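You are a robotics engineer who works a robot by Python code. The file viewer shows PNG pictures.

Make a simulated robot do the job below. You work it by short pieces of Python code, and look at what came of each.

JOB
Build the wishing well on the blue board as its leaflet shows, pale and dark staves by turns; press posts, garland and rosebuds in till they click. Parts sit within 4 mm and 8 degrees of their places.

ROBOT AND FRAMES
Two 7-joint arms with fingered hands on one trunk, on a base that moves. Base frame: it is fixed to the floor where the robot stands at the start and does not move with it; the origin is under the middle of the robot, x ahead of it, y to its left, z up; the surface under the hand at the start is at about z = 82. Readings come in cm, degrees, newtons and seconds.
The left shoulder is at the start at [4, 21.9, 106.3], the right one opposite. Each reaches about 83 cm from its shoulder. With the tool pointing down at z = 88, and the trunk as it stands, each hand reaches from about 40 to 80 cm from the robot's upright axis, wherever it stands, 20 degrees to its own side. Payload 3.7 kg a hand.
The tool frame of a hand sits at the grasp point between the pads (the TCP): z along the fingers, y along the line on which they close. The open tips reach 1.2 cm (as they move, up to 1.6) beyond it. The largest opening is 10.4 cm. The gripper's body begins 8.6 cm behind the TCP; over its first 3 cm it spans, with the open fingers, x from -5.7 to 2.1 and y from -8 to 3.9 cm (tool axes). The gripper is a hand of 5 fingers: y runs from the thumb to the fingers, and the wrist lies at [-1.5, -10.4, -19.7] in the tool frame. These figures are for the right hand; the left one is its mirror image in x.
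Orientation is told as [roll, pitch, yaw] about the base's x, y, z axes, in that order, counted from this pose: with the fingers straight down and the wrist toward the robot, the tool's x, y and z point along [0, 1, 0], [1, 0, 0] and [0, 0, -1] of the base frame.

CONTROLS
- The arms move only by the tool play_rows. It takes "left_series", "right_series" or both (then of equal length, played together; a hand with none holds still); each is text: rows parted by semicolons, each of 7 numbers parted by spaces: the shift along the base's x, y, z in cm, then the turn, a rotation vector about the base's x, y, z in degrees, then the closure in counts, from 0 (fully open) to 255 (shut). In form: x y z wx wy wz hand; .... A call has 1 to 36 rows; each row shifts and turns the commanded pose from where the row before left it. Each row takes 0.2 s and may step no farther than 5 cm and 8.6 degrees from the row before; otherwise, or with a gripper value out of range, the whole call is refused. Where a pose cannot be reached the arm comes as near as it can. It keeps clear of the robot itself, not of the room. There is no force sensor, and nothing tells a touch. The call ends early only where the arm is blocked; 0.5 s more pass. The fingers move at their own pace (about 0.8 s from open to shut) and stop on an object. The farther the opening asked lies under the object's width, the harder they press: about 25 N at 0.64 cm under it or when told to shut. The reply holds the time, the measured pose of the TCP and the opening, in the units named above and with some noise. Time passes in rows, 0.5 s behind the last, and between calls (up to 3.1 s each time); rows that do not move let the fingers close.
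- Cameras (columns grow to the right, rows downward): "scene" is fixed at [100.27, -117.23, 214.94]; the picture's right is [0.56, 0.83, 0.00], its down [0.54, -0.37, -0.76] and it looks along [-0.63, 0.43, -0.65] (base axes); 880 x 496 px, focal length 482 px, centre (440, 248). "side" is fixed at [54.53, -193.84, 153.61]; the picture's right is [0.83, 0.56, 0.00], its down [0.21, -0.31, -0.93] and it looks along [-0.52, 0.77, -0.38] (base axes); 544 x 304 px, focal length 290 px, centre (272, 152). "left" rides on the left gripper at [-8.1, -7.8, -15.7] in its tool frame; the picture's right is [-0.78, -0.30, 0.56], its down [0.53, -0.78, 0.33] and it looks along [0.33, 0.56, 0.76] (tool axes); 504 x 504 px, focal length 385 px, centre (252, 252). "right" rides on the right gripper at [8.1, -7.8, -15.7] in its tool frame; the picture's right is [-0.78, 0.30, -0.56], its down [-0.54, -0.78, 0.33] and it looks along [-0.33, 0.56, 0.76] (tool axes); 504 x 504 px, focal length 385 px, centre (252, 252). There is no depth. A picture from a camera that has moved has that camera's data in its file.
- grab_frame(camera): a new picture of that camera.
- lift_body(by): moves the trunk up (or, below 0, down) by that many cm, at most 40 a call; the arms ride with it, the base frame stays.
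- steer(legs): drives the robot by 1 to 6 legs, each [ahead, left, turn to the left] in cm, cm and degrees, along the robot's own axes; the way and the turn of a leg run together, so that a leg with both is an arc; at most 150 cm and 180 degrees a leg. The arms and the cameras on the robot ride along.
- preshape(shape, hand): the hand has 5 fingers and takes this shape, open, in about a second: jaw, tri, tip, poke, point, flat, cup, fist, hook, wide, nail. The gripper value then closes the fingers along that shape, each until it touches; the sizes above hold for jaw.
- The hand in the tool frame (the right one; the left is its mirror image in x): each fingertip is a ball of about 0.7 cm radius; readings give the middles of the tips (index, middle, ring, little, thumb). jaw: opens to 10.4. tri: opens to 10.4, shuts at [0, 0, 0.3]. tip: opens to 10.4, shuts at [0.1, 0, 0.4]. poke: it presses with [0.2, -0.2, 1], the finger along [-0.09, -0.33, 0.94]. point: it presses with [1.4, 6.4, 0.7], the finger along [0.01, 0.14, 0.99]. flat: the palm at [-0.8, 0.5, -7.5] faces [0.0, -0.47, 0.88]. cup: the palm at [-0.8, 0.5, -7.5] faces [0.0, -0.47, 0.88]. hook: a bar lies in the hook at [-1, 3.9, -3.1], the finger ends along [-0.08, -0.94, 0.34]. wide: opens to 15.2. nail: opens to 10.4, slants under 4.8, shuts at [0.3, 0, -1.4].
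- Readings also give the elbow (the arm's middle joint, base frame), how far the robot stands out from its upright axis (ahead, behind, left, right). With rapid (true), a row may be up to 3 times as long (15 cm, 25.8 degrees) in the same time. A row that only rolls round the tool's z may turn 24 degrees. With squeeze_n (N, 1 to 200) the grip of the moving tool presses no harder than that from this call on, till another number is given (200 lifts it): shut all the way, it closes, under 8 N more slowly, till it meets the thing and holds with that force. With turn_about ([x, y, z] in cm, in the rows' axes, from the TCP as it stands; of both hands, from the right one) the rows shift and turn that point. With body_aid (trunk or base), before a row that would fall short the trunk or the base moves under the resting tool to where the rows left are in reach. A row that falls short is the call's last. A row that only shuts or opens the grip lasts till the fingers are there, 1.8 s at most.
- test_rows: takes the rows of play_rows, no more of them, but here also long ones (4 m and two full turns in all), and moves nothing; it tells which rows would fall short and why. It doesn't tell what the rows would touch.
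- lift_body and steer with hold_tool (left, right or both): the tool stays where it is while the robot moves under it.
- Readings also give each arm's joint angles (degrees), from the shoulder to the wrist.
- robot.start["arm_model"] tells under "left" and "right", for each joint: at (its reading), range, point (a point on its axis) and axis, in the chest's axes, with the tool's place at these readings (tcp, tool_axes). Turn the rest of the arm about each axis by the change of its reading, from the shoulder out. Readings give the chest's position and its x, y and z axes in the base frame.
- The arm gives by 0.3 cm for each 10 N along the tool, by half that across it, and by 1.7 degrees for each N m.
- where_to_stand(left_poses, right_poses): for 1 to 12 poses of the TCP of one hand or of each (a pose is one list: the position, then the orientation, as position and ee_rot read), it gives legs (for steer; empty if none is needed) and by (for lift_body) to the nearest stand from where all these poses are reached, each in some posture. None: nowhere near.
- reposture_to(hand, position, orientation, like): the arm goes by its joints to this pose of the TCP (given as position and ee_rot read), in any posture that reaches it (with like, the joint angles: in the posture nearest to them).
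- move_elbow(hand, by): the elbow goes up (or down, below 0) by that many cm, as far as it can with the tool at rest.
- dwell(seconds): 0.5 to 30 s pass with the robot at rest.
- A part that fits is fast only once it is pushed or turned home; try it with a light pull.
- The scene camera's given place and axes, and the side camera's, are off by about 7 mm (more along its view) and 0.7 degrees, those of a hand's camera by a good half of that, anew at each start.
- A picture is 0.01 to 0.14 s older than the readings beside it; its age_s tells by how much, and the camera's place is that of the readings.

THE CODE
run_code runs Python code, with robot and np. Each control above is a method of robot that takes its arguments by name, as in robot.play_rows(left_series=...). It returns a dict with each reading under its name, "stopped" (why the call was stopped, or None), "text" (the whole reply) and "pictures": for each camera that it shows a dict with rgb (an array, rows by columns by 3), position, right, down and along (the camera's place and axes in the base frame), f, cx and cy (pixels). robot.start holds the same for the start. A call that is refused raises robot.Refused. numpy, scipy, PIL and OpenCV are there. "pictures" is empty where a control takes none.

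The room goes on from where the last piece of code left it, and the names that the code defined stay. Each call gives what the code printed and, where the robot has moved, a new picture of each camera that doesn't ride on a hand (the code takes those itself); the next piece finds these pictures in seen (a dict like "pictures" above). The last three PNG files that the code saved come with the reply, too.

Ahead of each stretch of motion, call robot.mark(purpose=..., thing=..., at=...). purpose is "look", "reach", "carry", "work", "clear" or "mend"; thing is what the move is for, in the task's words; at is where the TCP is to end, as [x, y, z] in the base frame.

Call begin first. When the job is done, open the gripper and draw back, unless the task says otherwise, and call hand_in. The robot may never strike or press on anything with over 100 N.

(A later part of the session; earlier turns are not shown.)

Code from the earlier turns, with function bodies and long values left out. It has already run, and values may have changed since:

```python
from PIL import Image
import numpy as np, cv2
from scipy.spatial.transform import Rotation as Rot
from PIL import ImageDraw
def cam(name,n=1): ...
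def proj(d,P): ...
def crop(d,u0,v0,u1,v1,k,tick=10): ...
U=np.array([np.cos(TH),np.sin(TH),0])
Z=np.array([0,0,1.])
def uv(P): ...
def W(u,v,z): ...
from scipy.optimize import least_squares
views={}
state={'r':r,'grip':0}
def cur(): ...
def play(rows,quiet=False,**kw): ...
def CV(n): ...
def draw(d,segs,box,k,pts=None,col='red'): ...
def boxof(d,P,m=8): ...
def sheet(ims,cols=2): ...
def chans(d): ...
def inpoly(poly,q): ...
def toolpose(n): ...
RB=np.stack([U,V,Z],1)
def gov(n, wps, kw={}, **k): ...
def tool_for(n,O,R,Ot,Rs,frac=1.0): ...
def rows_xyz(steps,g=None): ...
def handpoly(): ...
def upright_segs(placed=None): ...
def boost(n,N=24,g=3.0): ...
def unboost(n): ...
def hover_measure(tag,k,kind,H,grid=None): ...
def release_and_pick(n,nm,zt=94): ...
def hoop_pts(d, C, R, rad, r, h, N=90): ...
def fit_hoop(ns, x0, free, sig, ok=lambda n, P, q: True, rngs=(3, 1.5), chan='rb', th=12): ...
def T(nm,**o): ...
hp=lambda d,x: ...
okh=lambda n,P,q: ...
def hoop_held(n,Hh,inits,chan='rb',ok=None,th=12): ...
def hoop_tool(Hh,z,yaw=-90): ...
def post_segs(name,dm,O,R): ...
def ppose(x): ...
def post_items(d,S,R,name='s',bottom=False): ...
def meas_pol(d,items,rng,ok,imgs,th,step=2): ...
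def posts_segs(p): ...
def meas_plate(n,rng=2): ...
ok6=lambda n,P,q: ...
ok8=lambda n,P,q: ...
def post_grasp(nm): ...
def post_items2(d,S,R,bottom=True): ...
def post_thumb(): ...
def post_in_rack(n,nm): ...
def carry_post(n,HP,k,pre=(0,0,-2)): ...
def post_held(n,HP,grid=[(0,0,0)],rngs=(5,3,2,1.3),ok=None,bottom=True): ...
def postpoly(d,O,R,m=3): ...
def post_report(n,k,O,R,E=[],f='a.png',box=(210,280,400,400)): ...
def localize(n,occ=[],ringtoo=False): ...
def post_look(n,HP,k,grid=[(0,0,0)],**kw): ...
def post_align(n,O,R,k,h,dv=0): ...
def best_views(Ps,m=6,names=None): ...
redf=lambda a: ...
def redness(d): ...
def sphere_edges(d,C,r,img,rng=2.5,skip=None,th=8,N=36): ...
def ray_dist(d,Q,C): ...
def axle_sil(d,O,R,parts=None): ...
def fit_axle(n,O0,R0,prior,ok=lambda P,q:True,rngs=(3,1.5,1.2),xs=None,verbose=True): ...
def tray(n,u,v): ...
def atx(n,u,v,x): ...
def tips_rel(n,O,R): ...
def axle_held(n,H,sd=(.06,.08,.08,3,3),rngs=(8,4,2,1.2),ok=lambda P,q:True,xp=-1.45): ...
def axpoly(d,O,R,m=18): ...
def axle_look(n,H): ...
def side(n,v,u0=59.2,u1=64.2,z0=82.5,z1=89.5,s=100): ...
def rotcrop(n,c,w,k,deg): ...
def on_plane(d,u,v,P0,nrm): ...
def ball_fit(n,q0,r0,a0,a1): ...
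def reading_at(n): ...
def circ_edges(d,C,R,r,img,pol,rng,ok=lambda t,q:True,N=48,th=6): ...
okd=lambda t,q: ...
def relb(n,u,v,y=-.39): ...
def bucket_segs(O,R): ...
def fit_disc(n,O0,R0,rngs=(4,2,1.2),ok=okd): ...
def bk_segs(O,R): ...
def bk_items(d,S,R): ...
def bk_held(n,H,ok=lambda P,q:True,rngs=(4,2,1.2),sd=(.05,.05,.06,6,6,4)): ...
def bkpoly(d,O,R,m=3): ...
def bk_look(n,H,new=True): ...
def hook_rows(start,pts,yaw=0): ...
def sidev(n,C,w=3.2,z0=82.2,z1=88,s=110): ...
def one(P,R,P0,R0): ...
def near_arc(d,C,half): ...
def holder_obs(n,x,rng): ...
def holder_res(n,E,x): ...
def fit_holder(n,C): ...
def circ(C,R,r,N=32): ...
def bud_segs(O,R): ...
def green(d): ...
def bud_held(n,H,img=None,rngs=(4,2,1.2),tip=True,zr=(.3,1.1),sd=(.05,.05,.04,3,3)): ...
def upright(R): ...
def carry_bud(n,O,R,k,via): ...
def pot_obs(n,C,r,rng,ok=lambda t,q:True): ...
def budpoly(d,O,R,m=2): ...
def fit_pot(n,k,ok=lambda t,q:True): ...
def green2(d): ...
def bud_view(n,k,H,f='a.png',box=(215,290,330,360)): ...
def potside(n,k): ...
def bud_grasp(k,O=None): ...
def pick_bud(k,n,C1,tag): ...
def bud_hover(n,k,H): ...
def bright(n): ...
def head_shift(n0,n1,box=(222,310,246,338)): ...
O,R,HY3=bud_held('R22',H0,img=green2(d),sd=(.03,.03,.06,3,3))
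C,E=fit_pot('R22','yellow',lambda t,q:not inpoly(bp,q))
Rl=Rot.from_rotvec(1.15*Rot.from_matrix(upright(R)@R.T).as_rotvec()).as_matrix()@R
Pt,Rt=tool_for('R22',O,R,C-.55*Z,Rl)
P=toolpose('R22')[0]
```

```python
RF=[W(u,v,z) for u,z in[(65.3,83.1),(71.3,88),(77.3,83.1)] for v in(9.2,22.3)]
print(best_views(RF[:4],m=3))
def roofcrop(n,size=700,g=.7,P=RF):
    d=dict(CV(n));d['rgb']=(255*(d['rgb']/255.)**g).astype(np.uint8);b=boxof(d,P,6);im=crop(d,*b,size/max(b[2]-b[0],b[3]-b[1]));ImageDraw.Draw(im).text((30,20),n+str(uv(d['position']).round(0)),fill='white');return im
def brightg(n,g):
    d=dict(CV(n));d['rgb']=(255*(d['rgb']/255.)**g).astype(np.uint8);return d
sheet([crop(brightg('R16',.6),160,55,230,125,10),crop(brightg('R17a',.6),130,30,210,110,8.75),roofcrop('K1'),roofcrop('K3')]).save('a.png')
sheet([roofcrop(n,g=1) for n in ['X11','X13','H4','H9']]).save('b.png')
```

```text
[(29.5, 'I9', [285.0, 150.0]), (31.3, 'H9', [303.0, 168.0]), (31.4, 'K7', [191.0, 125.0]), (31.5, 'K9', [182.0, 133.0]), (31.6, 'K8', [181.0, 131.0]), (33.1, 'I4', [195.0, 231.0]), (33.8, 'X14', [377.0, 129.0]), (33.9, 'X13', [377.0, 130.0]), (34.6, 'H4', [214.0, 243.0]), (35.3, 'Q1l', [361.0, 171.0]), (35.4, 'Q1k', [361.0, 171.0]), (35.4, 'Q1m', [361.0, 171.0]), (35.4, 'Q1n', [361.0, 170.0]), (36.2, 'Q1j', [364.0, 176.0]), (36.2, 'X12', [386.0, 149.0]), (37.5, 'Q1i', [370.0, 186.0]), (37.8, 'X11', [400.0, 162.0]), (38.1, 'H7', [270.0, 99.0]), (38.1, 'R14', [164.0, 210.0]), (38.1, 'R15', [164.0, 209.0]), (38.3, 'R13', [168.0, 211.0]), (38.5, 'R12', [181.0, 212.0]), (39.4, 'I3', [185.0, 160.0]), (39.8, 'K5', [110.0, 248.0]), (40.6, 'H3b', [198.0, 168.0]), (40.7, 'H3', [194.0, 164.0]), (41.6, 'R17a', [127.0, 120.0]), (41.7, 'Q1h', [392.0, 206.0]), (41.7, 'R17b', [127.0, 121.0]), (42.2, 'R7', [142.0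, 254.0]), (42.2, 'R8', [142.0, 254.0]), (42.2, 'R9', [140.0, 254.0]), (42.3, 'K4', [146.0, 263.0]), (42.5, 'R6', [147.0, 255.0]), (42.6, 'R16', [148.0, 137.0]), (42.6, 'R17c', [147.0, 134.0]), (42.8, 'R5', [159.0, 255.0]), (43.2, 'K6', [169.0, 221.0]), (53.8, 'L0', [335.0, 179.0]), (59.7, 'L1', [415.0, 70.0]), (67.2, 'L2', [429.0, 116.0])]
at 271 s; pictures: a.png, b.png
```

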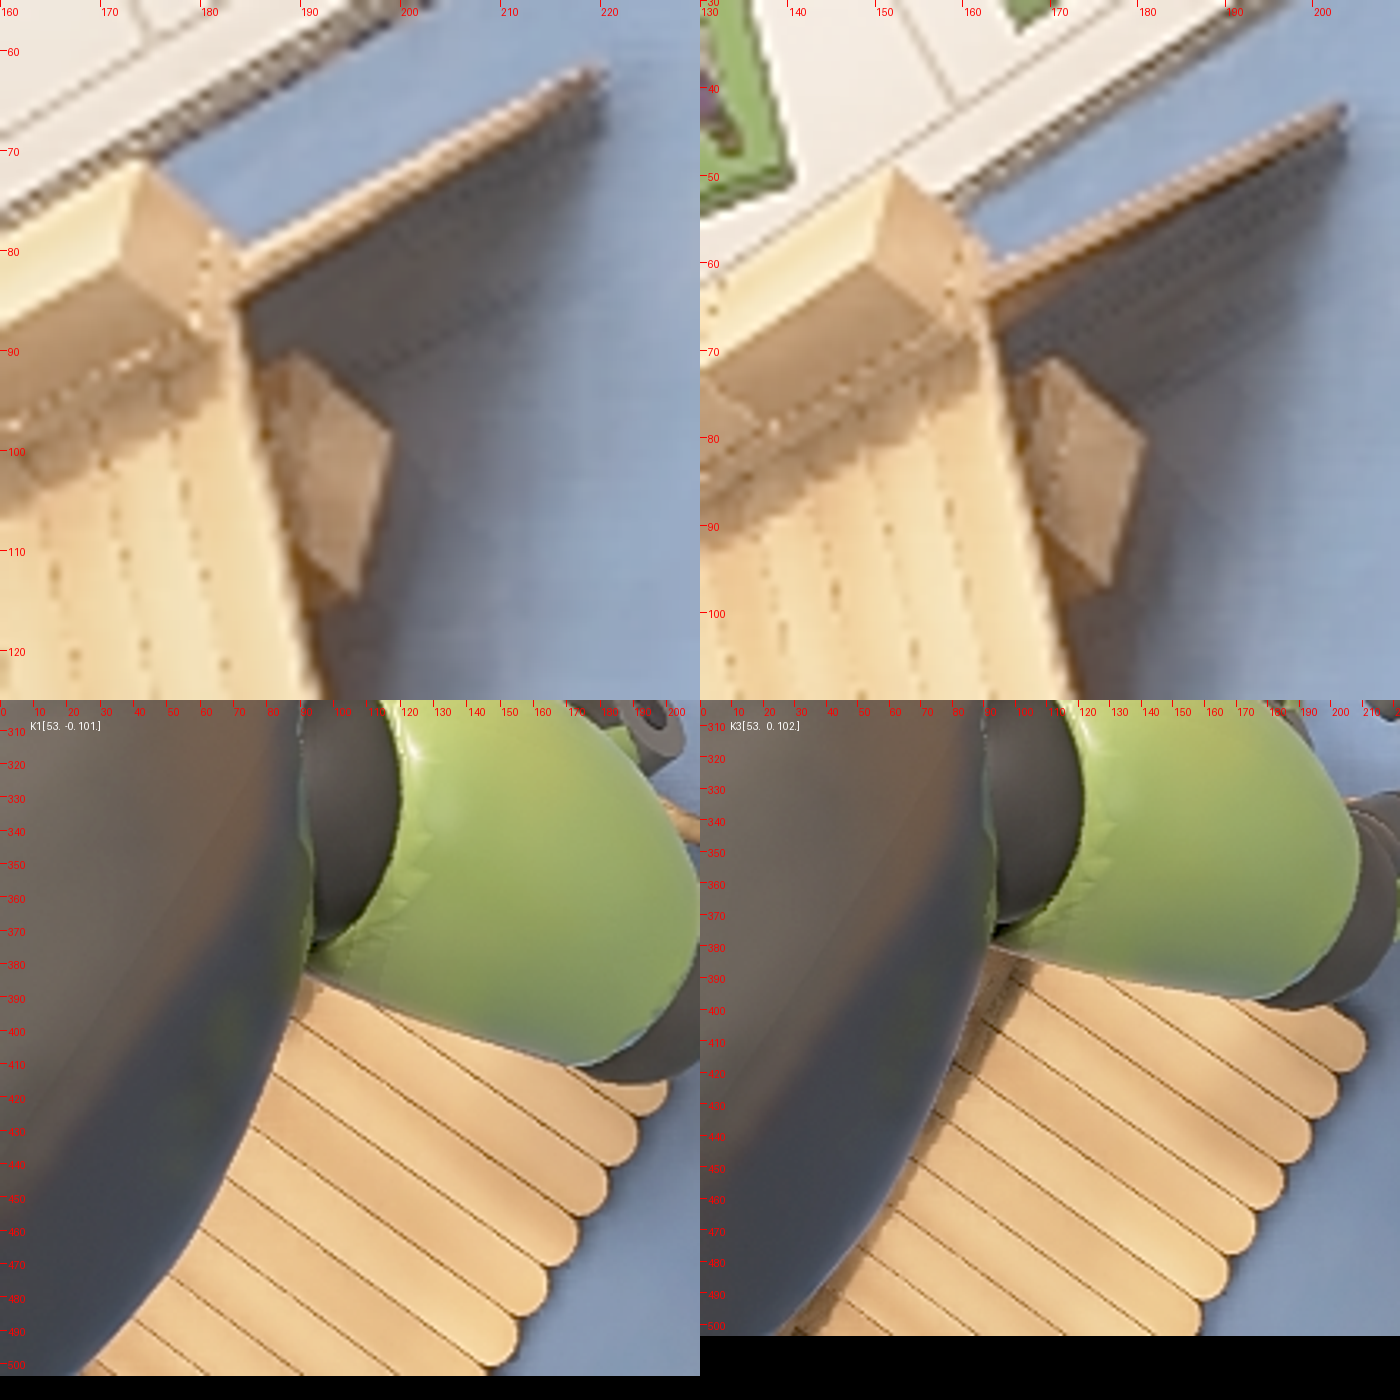

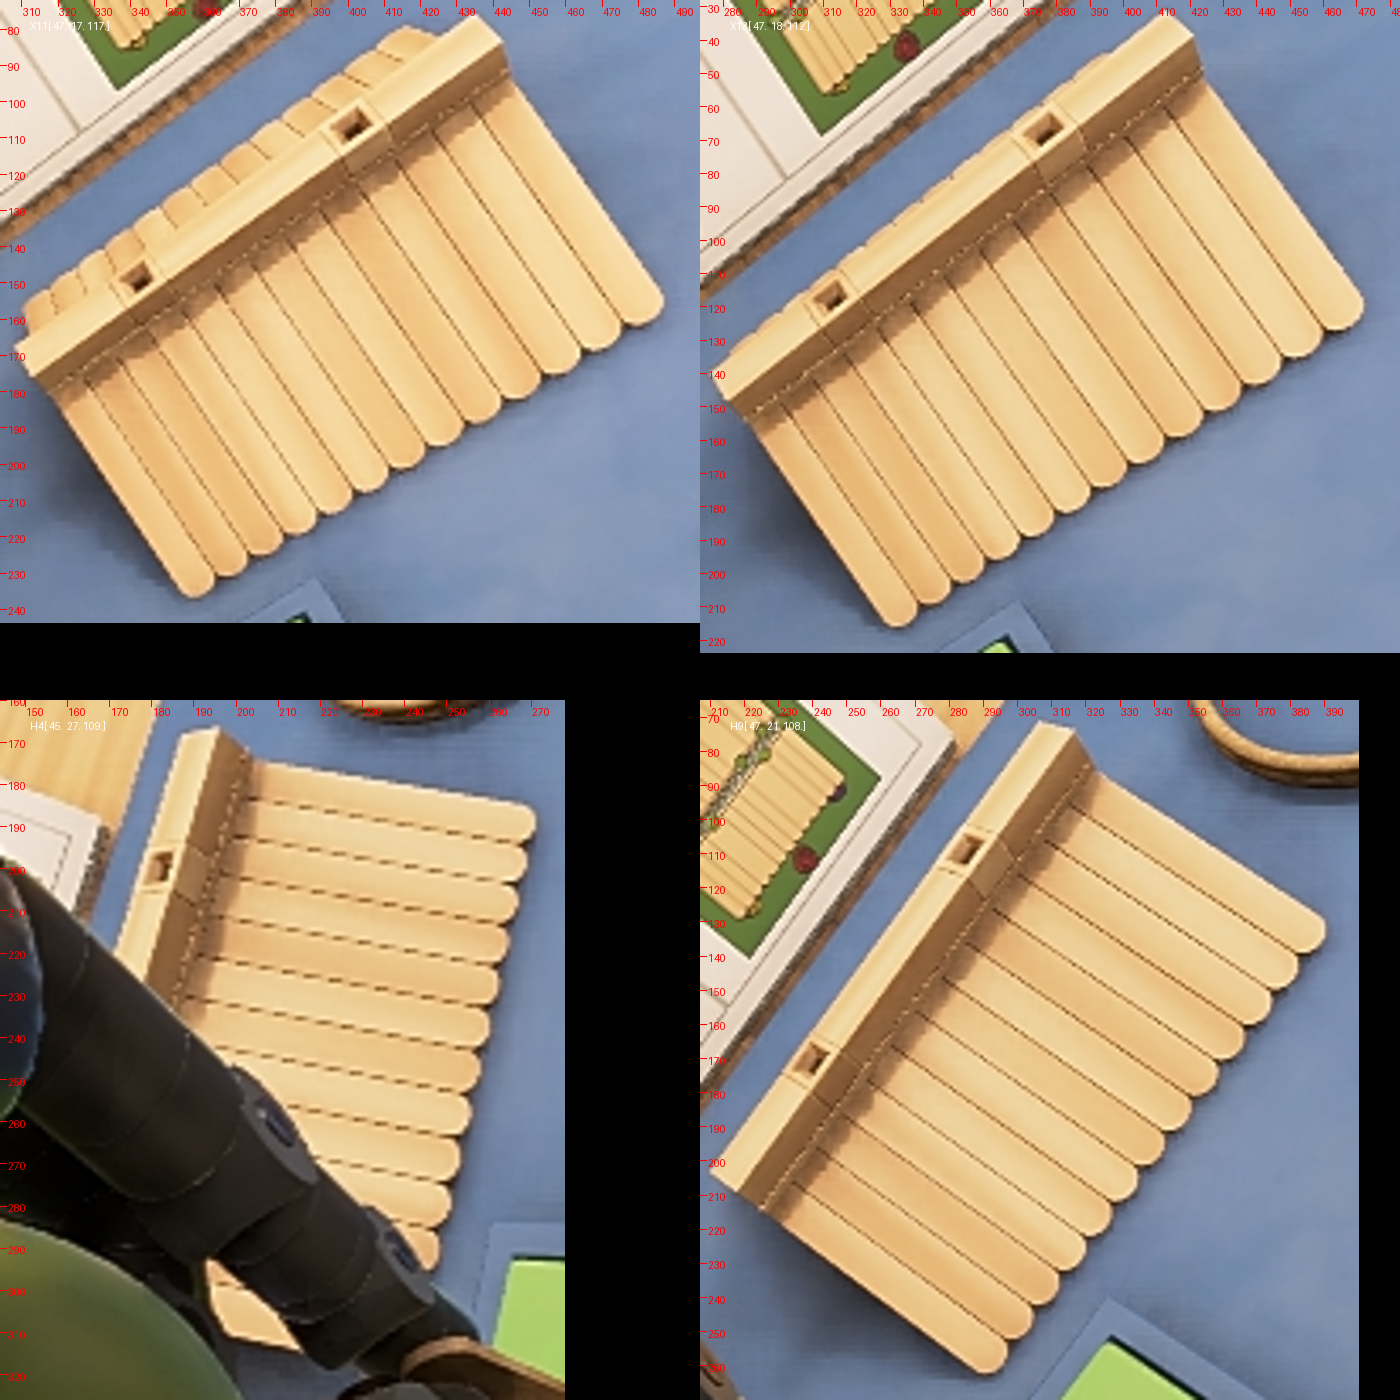

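```python
def roof_segs(dm,O,R):
    L,w,hs,e,ez,ho,hw=dm;f=lambda *a:O+R@np.array(a,float);S={}   # origin: middle of the ridge's top
    S['far']=(f(w,-L+.3,0),f(w,L-.3,0));S['near']=(f(-w,-L+.3,0),f(-w,L-.3,0));S['foot']=(f(-w,-L+.3,-hs),f(-w,L-.3,-hs))
    a=np.array([-e+w,0,-ez+hs]);ln=np.linalg.norm(a);a/=ln;p0=np.array([-w,0,-hs]);pt=2*L/13
    for s in (-1,1):
        S['end',s]=(f(-w+.1,s*L,0),f(w-.1,s*L,0));S['endv',s]=(f(-w,s*L,-.15),f(-w,s*L,-hs+.15))
        S['gab',s]=(f(*(p0+.6*a+[0,s*L,0])),f(*(p0+(ln-.7)*a+[0,s*L,0])))
        b=a*[-1,1,1];S['gabf',s]=(f(*(p0*[-1,1,1]+1.2*b+[0,s*L,0])),f(*(p0*[-1,1,1]+(ln-.7)*b+[0,s*L,0])))
        for j in (-1,1):
            S['hu',s,j]=(f(j*hw,s*ho-hw*.7,0),f(j*hw,s*ho+hw*.7,0));S['hv',s,j]=(f(-hw*.7,s*ho+j*hw,0),f(hw*.7,s*ho+j*hw,0))
    for i in range(13):
        y=-L+pt*(i+.5);r=pt/2-.02
        for an in (-45,0,45): S['arc',i,an]=tuple(f(*(p0+(ln-r+r*np.cos(np.radians(an+q)))*a+[0,y+r*np.sin(np.radians(an+q)),0])) for q in (-12,12))
        if i: S['gap',i]=(f(*(p0+1.3*a+[0,-L+pt*i,0])),f(*(p0+(ln-.9)*a+[0,-L+pt*i,0])))
    return S
def roof_items(d,S,R,O=None,holes=True):
    mid=(S['near'][0]+S['far'][1])/2;c=R.T@(d['position']-mid);it=[]
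    it.append(('near',*S['near'],-R[:,0],('lum',-1,1)))
    if c[2]/max(.1,-c[0])<.95: it.append(('far',*S['far'],R[:,0],('rb',-1,1)))
    for s in (-1,1):
        hidden=c[1]*s<6.6   # the camera does not see this end's face
        it.append((('end',s),*S['end',s],s*R[:,1],('rb',-1,1) if hidden else ('lum',-1,.7)))
        if hidden: it+=[(('endv',s),*S['endv',s],s*R[:,1],('rb',-1,1)),(('gab',s),*S['gab',s],s*R[:,1],('rb',-1,1))]
        if holes:
            for j in (-1,1): it+=[(('hu',s,j),*S['hu',s,j],j*R[:,0],('lum',1,.5)),(('hv',s,j),*S['hv',s,j],j*R[:,1],('lum',1,.5))]
    for k in S:
        if k[0]=='arc': it.append((k,*S[k],-R[:,0]*np.cos(np.radians(k[2]))+R[:,1]*np.sin(np.radians(k[2])),('rb',-1,.6)))
        if k[0]=='gap': it.append((k,*S[k],None,'line'))
    return it
def Rz(y): return Rot.from_euler('z',24+y,degrees=True).as_matrix()
x=np.r_[71.37,15.75,88.0,-1.75, 6.55,.45,1.2,6.0,4.9,2.97,.25];hpoly=handpoly()
nms=['I9','H9','K7','I4','X13','H4','Q1k','X11','H7','Q1h','R17a','R16','H3','K3','K1','L0']
for rng in (4,3,2,1.3):
    obs=[]
    for n in nms:
        d=CV(n);S=roof_segs(x[4:],W(*x[:3]),Rz(x[3]));E=meas_pol(d,[i for i in roof_items(d,S,Rz(x[3])) if rng<2.5 or i[4]!='line'],rng,lambda P,q:(q>4).all() and (q<500).all() and not inpoly(hpoly,q),chans(d),8,step=3)
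        if len(E)>20: obs.append((n,d,E,np.array([e[1:] for e in E])))
    def res(y,raw=False):
        out=[]
        for i,(n,d,E,ob) in enumerate(obs):
            S=roof_segs(y[4:11],W(*y[:3])+y[11+3*i:14+3*i],Rz(y[3]));q=proj(d,np.array([S[e[0]] for e in E]));t=q[:,1]-q[:,0];t/=np.linalg.norm(t,axis=1)[:,None];o=ob[:,:2]-q[:,0];e=t[:,0]*o[:,1]-t[:,1]*o[:,0]
            sc=max(.4,rng/3);out.append(e if raw else np.sign(e)*np.sqrt(np.log1p((e/sc)**2))*sc*ob[:,2]/1.5)
        return out if raw else np.r_[np.concatenate(out),y[11:]/.06]
    y=np.r_[x,np.zeros(3*len(obs))]
    def jac(y):
        f0=res(y);J=np.zeros((len(f0),len(y)))
        for j in range(11): e_=np.zeros(len(y));e_[j]=1e-4;J[:,j]=(res(y+e_)-f0)/1e-4
        ends=np.cumsum([0]+[len(o[2]) for o in obs])
        for j in range(3):
            e_=np.zeros(len(y));e_[11+j::3]=1e-4;df=(res(y+e_)-f0)/1e-4
            for i in range(len(obs)): J[ends[i]:ends[i+1],11+3*i+j]=df[ends[i]:ends[i+1]];J[ends[-1]+3*i+j,11+3*i+j]=1/.06
        return J
    s=least_squares(res,y,jac=jac,method='lm',max_nfev=8);y=s.x;x=y[:11];print(x.round(2))
print([(o[0],len(o[2]),float(np.median(np.abs(e)).round(2))) for o,e in zip(obs,res(y,True))]);RX=x.copy();ROFF={o[0]:y[11+3*i:14+3*i] for i,o in enumerate(obs)}
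ims=[]
for n in ['X13','H9','R16','K7']:
    d=CV(n);b=boxof(d,RF,6);ims.append(draw(d,list(roof_segs(x[4:],W(*x[:3])+ROFF.get(n,0),Rz(x[3])).values()),b,700/max(b[2]-b[0],b[3]-b[1])))
sheet(ims).save('a.png')
```

```text
[71.45 15.81 87.96  0.48  6.51  0.62  1.4   6.14  4.9   3.01  0.36]
[71.46 15.81 87.96  0.55  6.51  0.62  1.39  6.15  4.94  3.    0.37]
[71.44 15.8  87.97  0.53  6.5   0.63  1.42  6.16  4.92  3.    0.37]
[71.45 15.8  87.96  0.52  6.5   0.62  1.43  6.16  4.92  3.01  0.37]
[('I9', 385, 0.06), ('H9', 364, 0.07), ('K7', 331, 0.18), ('I4', 187, 0.06), ('X13', 336, 0.07), ('H4', 190, 0.05), ('Q1k', 312, 0.06), ('X11', 306, 0.07), ('H7', 291, 0.06), ('Q1h', 274, 0.07), ('R17a', 251, 0.18), ('R16', 223, 0.14), ('H3', 260, 0.06), ('K3', 186, 0.07), ('L0', 199, 0.08)]
at 271 s; pictures: a.png
```

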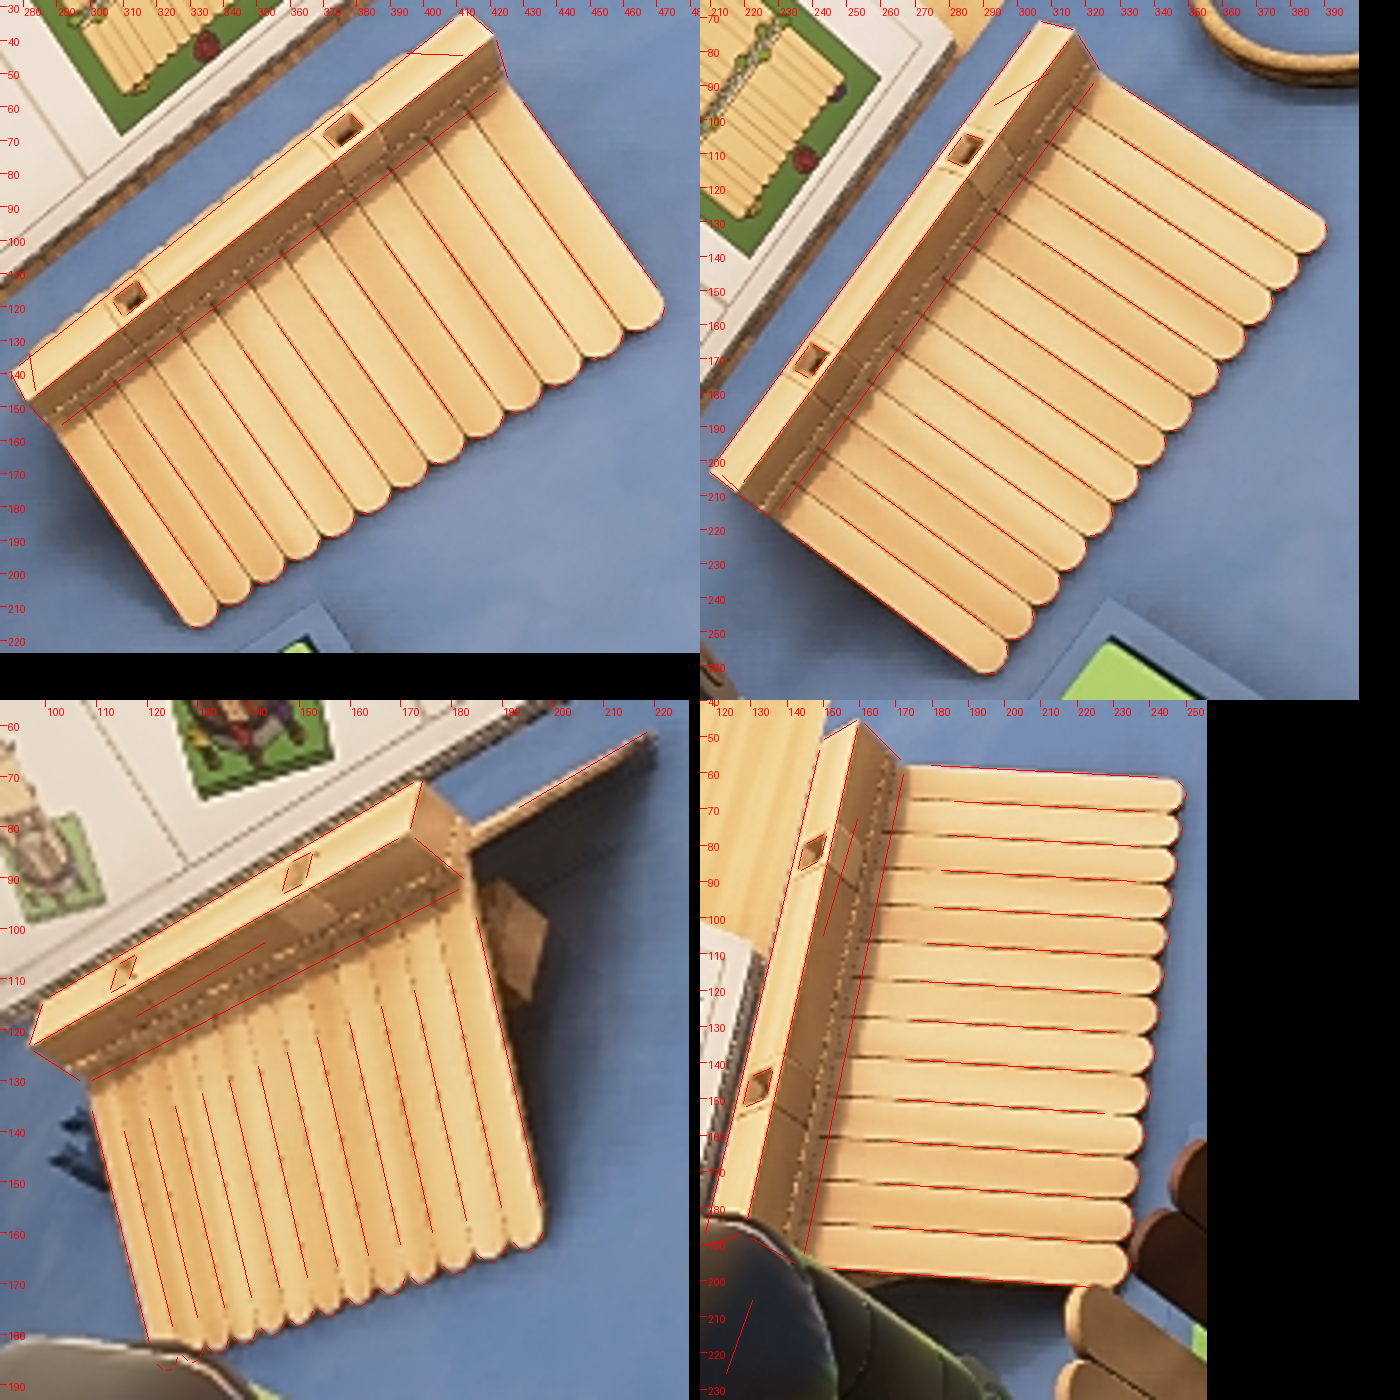

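```python
import inspect
print(RX.round(2), list(views.keys()))
ds=cam('scene',4);Image.fromarray(ds['rgb']).resize((1760,992),Image.BICUBIC).save('a.png')
dr_=cam('right',6);Image.fromarray(dr_['rgb']).resize((1008,1008),Image.BICUBIC).save('b.png')
Image.fromarray(cam('left',4)['rgb']).resize((1008,1008),Image.BICUBIC).save('c.png')
print(state['r']['text'])
```

```text
[71.45 15.8  87.96  0.52  6.5   0.62  1.43  6.16  4.92  3.01  0.37] ['L0', 'L1', 'L2', 'L3', 'G1', 'G1c', 'H1', 'H1b', 'I1', 'G2', 'G2c', 'H2', 'H2b', 'I2', 'H2c', 'H2d', 'H2e', 'I2b', 'I2c', 'G3', 'G3c', 'H3', 'H3b', 'I3', 'G4', 'G4c', 'H4', 'I4', 'G5', 'G5c', 'H5', 'I5', 'G6', 'G6c', 'H6', 'I6', 'G7', 'G7c', 'H7', 'I7', 'G8', 'G8c', 'H8', 'I8', 'G9', 'G9c', 'H9', 'I9', 'G10', 'G10c', 'H10', 'I10', 'K1', 'K2', 'K3', 'K4', 'K5', 'K6', 'K7', 'K8', 'K9', 'Q1', 'Q1c', 'Q1h', 'Q1i', 'Q1j', 'Q1k', 'Q1l', 'Q1m', 'Q1n', 'Q2a', 'Q2b', 'Q2c', 'Q2d', 'Q2e', 'Q2f', 'Q2g', 'X1', 'X2', 'X3', 'X4', 'X5', 'X6', 'X7', 'X8', 'X9', 'X10', 'X10b', 'X11', 'X12', 'X13', 'X14', 'B1', 'B2', 'B3', 'B4', 'B5', 'B6', 'B7', 'B8', 'R1', 'R2', 'R3', 'R4', 'R5', 'R6', 'R7', 'R8', 'R9', 'R10', 'R11a', 'R11b', 'R11c', 'R12', 'R13', 'R14', 'R15', 'R16', 'R17a', 'R17b', 'R17c', 'R18', 'R19', 'R20', 'R21', 'R22', 'R23', 'R24', 'R25', 'R26']
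t: 271.0
left_position: [31.01, 50.37, 86.74]
left_ee_rot: [2.2, -4.3, 55.7]
left_opening: 1.1
left_shape: tip
left_fingertips: [[-0.06, 1.2, 0.45], [0.81, -0.2, -5.93], [2.55, -0.43, -6.56], [3.68, -0.59, -6.98], [-0.15, -1.39, 0.33]]
left_joint angles: [97.3, 72.6, -122.6, 129.7, 36.0, -86.8, 115.0]
left_elbow: [4.98, 60.74, 116.7]
right_position: [39.3, 14.2, 120.91]
right_ee_rot: [0.0, 0.1, 7.9]
right_opening: 10.37
right_shape: jaw
right_fingertips: [[0.58, 5.8, 0.26], [-1.08, 5.92, 0.41], [-2.77, 5.93, 0.07], [-4.31, 5.66, -1.85], [0.04, -5.91, 0.18]]
right_joint angles: [117.1, 15.4, -73.2, 99.0, -97.6, 105.3, -98.9]
right_elbow: [32.37, -16.63, 130.99]
left joints allow a turn about the tool's z of: [260.0, -70.0]
trunk travel left (down, up): [-40.0, 7.1]
robot x, y, heading: [-2.75, 7.24, 8.0]
stands out: [50.3, 34.3, 59.1, 34.5]
chest position: [-2.67, 7.82, 116.3]
chest axes: [[0.9906, 0.1368, -0.0023], [-0.1368, 0.9906, -0.0022], [0.002, 0.0025, 1.0]]
at 271 s; pictures: a.png, b.png, c.png
```

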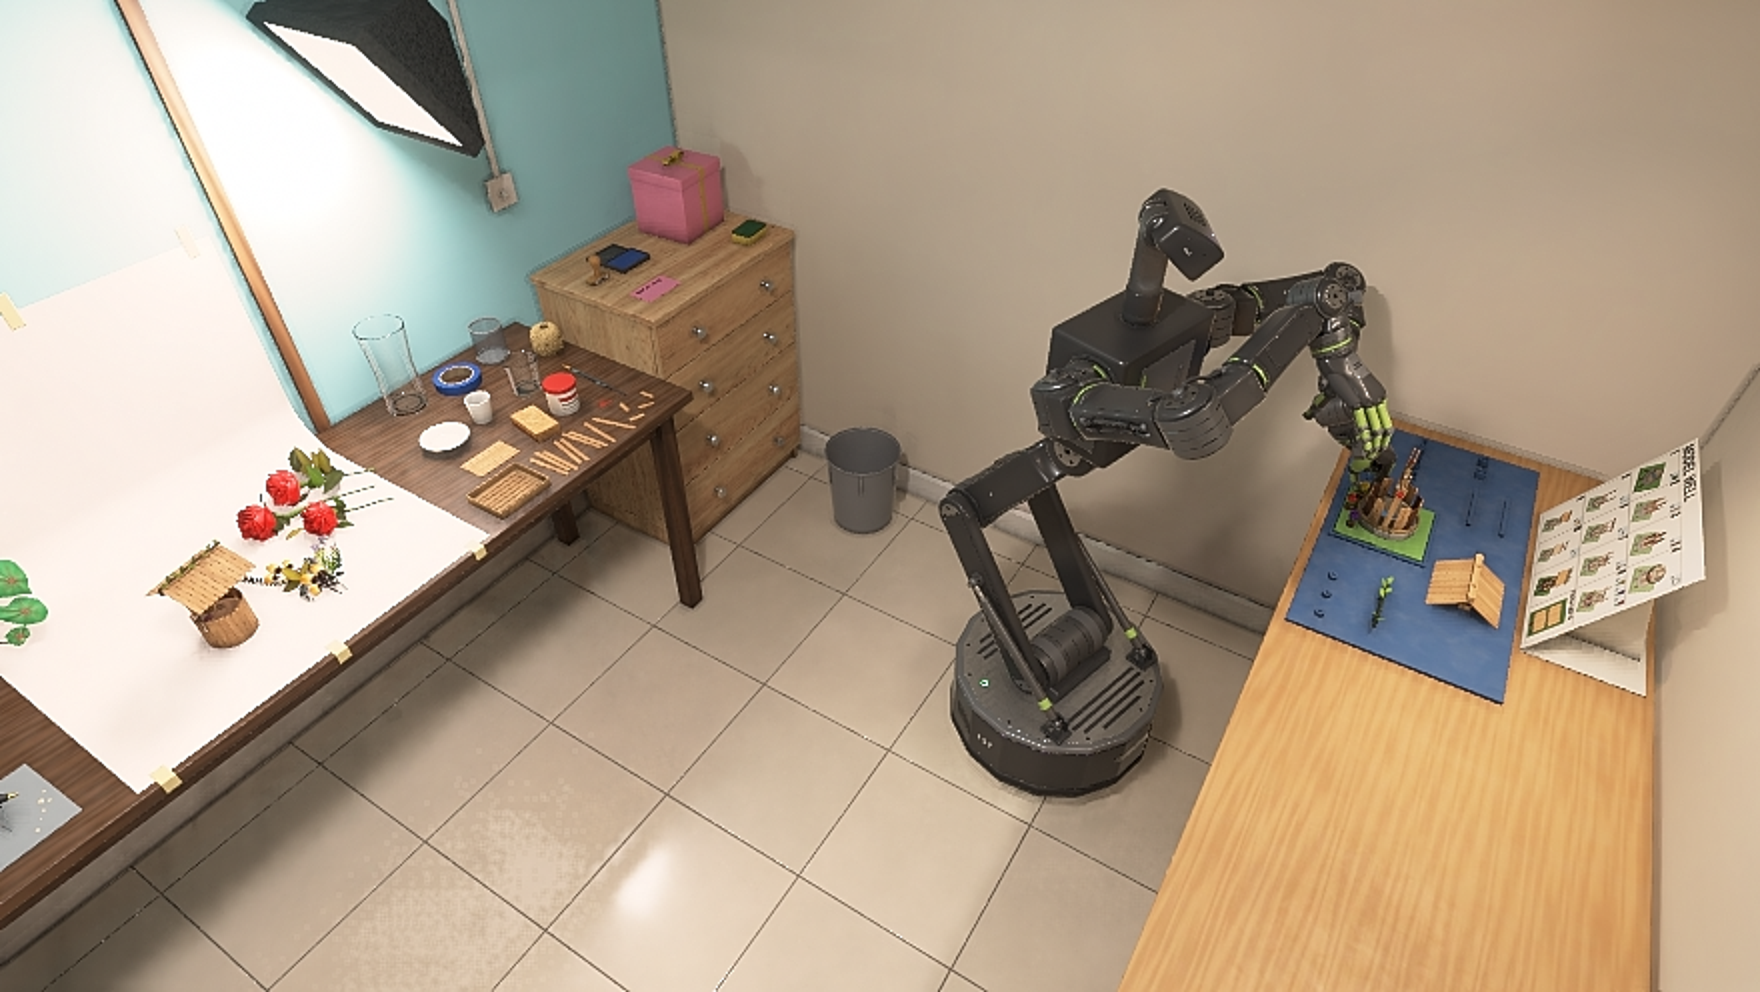

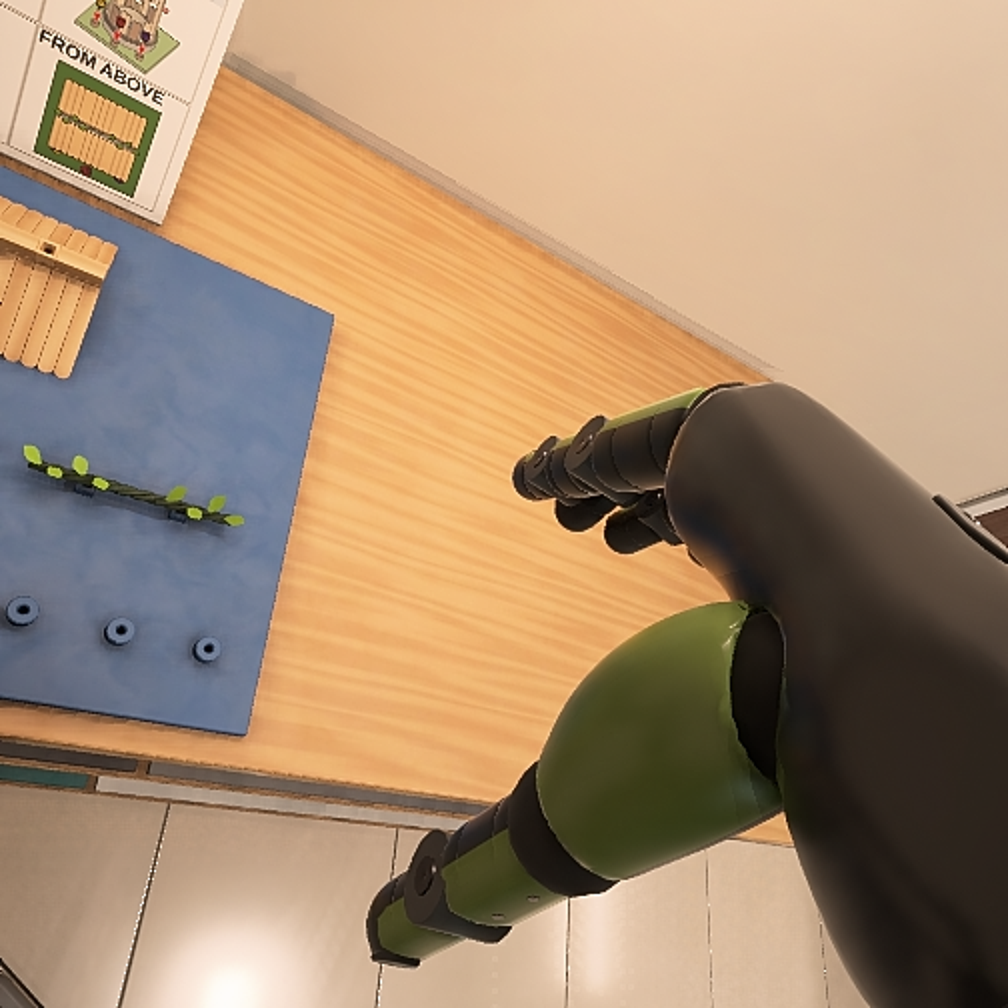

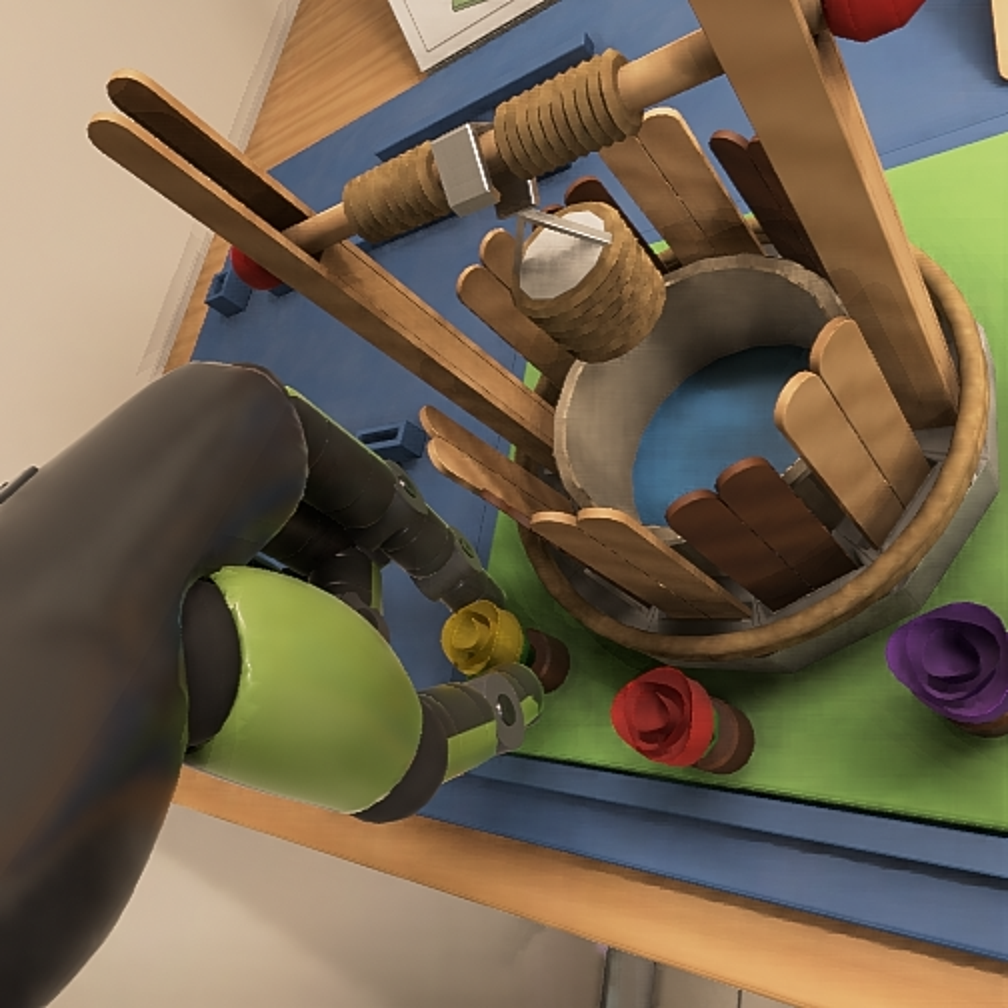

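```python
ims=[]
for n in ['L0','L1','L2','L3']:
    ims.append(Image.fromarray(views[n]['rgb']))
sheet(ims,2).save('a.png')
g=lambda n,b,k:crop({**CV(n),'rgb':(255*(CV(n)['rgb']/255.)**.6).astype(np.uint8)},*b,k)
sheet([g('R16',(150,40,260,150),8),g('R17a',(130,20,240,130),8)],2).save('b.png')
print(best_views([W(71.45,15.8+5,85),W(71.45,15.8-5,85)])[:30])
```

```text
[(29.5, 'I5', [409.0, 105.0]), (29.7, 'K3', [89.0, 433.0]), (31.4, 'H5', [419.0, 129.0]), (32.1, 'I9', [263.0, 142.0]), (33.6, 'K7', [167.0, 138.0]), (33.7, 'B5', [387.0, 76.0]), (33.8, 'H9', [281.0, 159.0]), (33.8, 'K9', [159.0, 146.0]), (33.9, 'K8', [159.0, 143.0]), (35.7, 'I4', [175.0, 234.0]), (36.3, 'X14', [358.0, 112.0]), (36.4, 'X13', [359.0, 113.0]), (37.2, 'H4', [194.0, 245.0]), (37.8, 'Q1k', [347.0, 153.0]), (37.8, 'Q1l', [346.0, 153.0]), (37.8, 'Q1m', [346.0, 153.0]), (37.8, 'Q1n', [346.0, 152.0]), (38.0, 'H1b', [350.0, 55.0]), (38.4, 'H1', [338.0, 61.0]), (38.5, 'Q1j', [350.0, 158.0]), (38.6, 'X12', [369.0, 132.0]), (39.2, 'I7', [239.0, 79.0]), (39.8, 'Q1i', [356.0, 168.0]), (40.1, 'X11', [383.0, 144.0]), (40.8, 'H7', [253.0, 96.0]), (41.2, 'R14', [158.0, 213.0]), (41.2, 'R15', [158.0, 212.0]), (41.5, 'R13', [162.0, 214.0]), (41.7, 'R12', [174.0, 214.0]), (41.8, 'K5', [95.0, 265.0])]
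at 271 s; pictures: a.png, b.png
```

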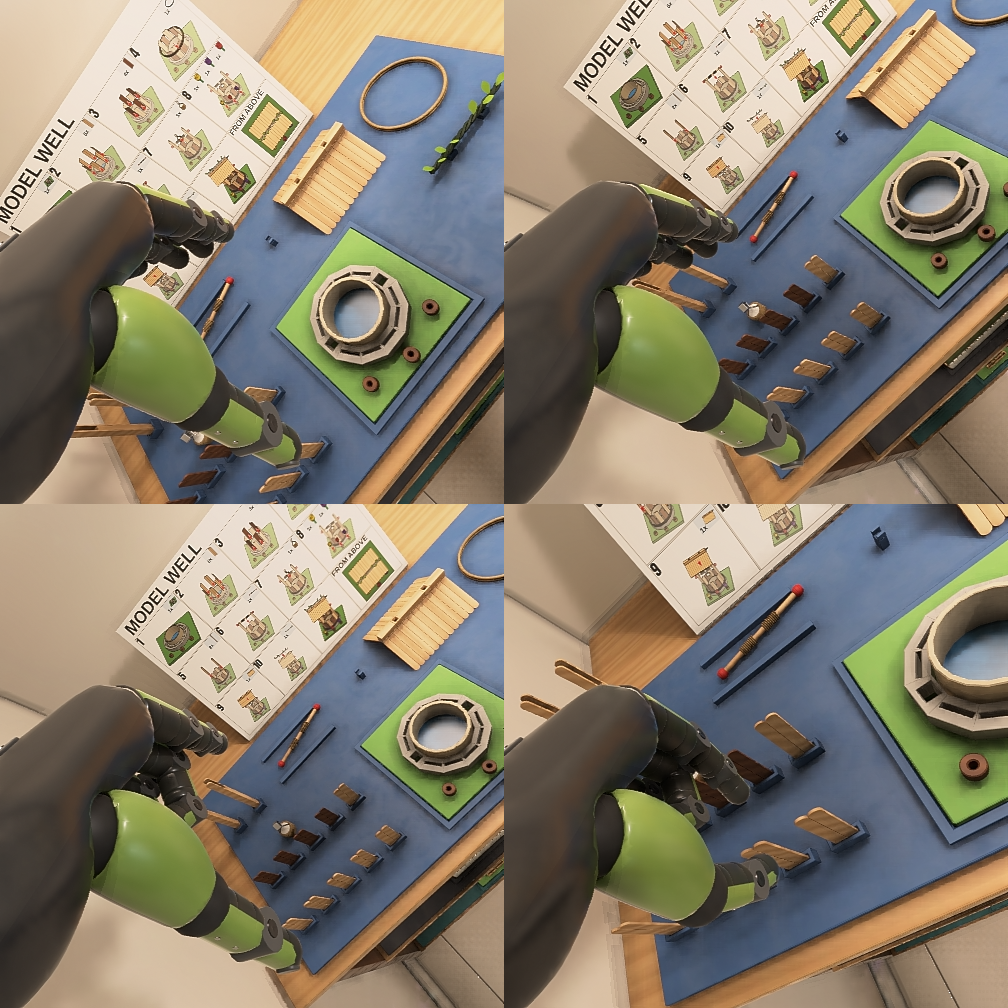

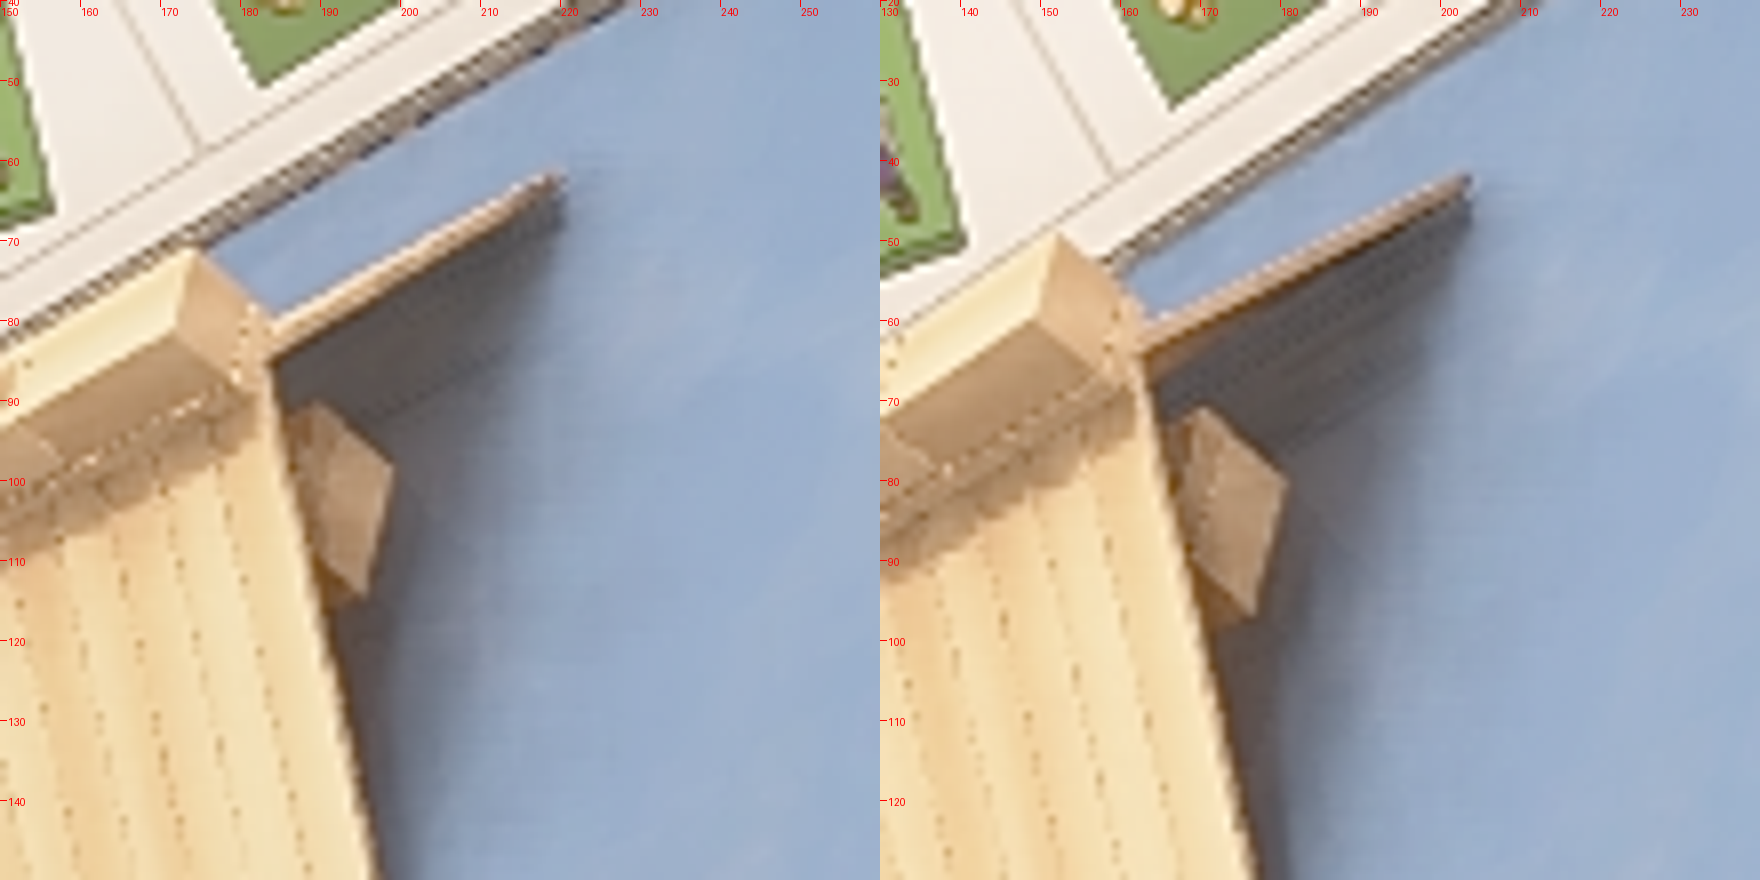

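```python
Or=W(*RX[:3]);Rr=RB@Rz(RX[3]) if False else None
print(ROFF if 'ROFF' in globals() else None)
Rr=Rot.from_euler('z',24+RX[3],degrees=True).as_matrix()
for n,pts in [('R16',[(190,90),(199.3,98.3),(196,114.5)]),('R17a',[(170.5,70.5),(181,80),(177,97)])]:
    d=CV(n);off=ROFF[n] if n in ROFF else np.zeros(3)
    print(n,uv(d['position']).round(1),off)
    for yy in (-5.2,-5.4,-5.6,-5.8,-6.0):
        print(yy,[ (Rr.T@(on_plane(d,*p,Or+Rr@[0,yy,0],Rr[:,1])-Or)).round(2)[[0,2]] for p in pts])
    S=roof_segs(RX[4:],Or,Rr)
    draw(d,list(S.values()),(120,20,260,160),7).save('a.png' if n=='R16' else 'b.png')
```

```text
{'I9': array([-0.02235986, -0.02618441,  0.00232012]), 'H9': array([-0.01869569,  0.01065848, -0.01247556]), 'K7': array([ 0.00083413, -0.01770748,  0.00114815]), 'I4': array([-0.01322243, -0.0411973 , -0.01139221]), 'X13': array([ 0.01081882,  0.0534921 , -0.0012925 ]), 'H4': array([-0.01436573, -0.02813117, -0.00864193]), 'Q1k': array([-0.01241756,  0.01178331,  0.00693298]), 'X11': array([-0.00440545,  0.04610273, -0.01329014]), 'H7': array([-0.00281529, -0.01701218,  0.01054648]), 'Q1h': array([-0.01624198,  0.01239306,  0.00652124]), 'R17a': array([0.02626766, 0.00240832, 0.01903901]), 'R16': array([6.24057944e-02, 3.37219369e-05, 2.40222031e-02]), 'H3': array([-0.00915507, -0.00812754, -0.00786422]), 'K3': array([ 0.02086783,  0.01861243, -0.00702446]), 'L0': array([-0.00633687, -0.01739284, -0.00854915])}
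R16 [ 47.3 -17.  103.1] [6.24057944e-02 3.37219369e-05 2.40222031e-02]
-5.2 [array([ 1.32, -2.92]), array([ 1.29, -4.21]), array([-0.64, -4.27])]
-5.4 [array([ 1.13, -2.79]), array([ 1.1 , -4.07]), array([-0.82, -4.13])]
-5.6 [array([ 0.94, -2.66]), array([ 0.91, -3.93]), array([-0.99, -3.99])]
-5.8 [array([ 0.75, -2.53]), array([ 0.72, -3.79]), array([-1.16, -3.85])]
-6.0 [array([ 0.56, -2.39]), array([ 0.54, -3.65]), array([-1.34, -3.7 ])]
R17a [ 47.2 -16.9 100.5] [0.02626766 0.00240832 0.01903901]
-5.2 [array([ 1.27, -2.87]), array([ 1.24, -4.19]), array([-0.73, -4.23])]
-5.4 [array([ 1.08, -2.76]), array([ 1.05, -4.07]), array([-0.9 , -4.11])]
-5.6 [array([ 0.9 , -2.64]), array([ 0.86, -3.95]), array([-1.08, -3.99])]
-5.8 [array([ 0.71, -2.53]), array([ 0.67, -3.82]), array([-1.26, -3.87])]
-6.0 [array([ 0.52, -2.42]), array([ 0.48, -3.7 ]), array([-1.43, -3.74])]
at 271 s; pictures: a.png, b.png
```

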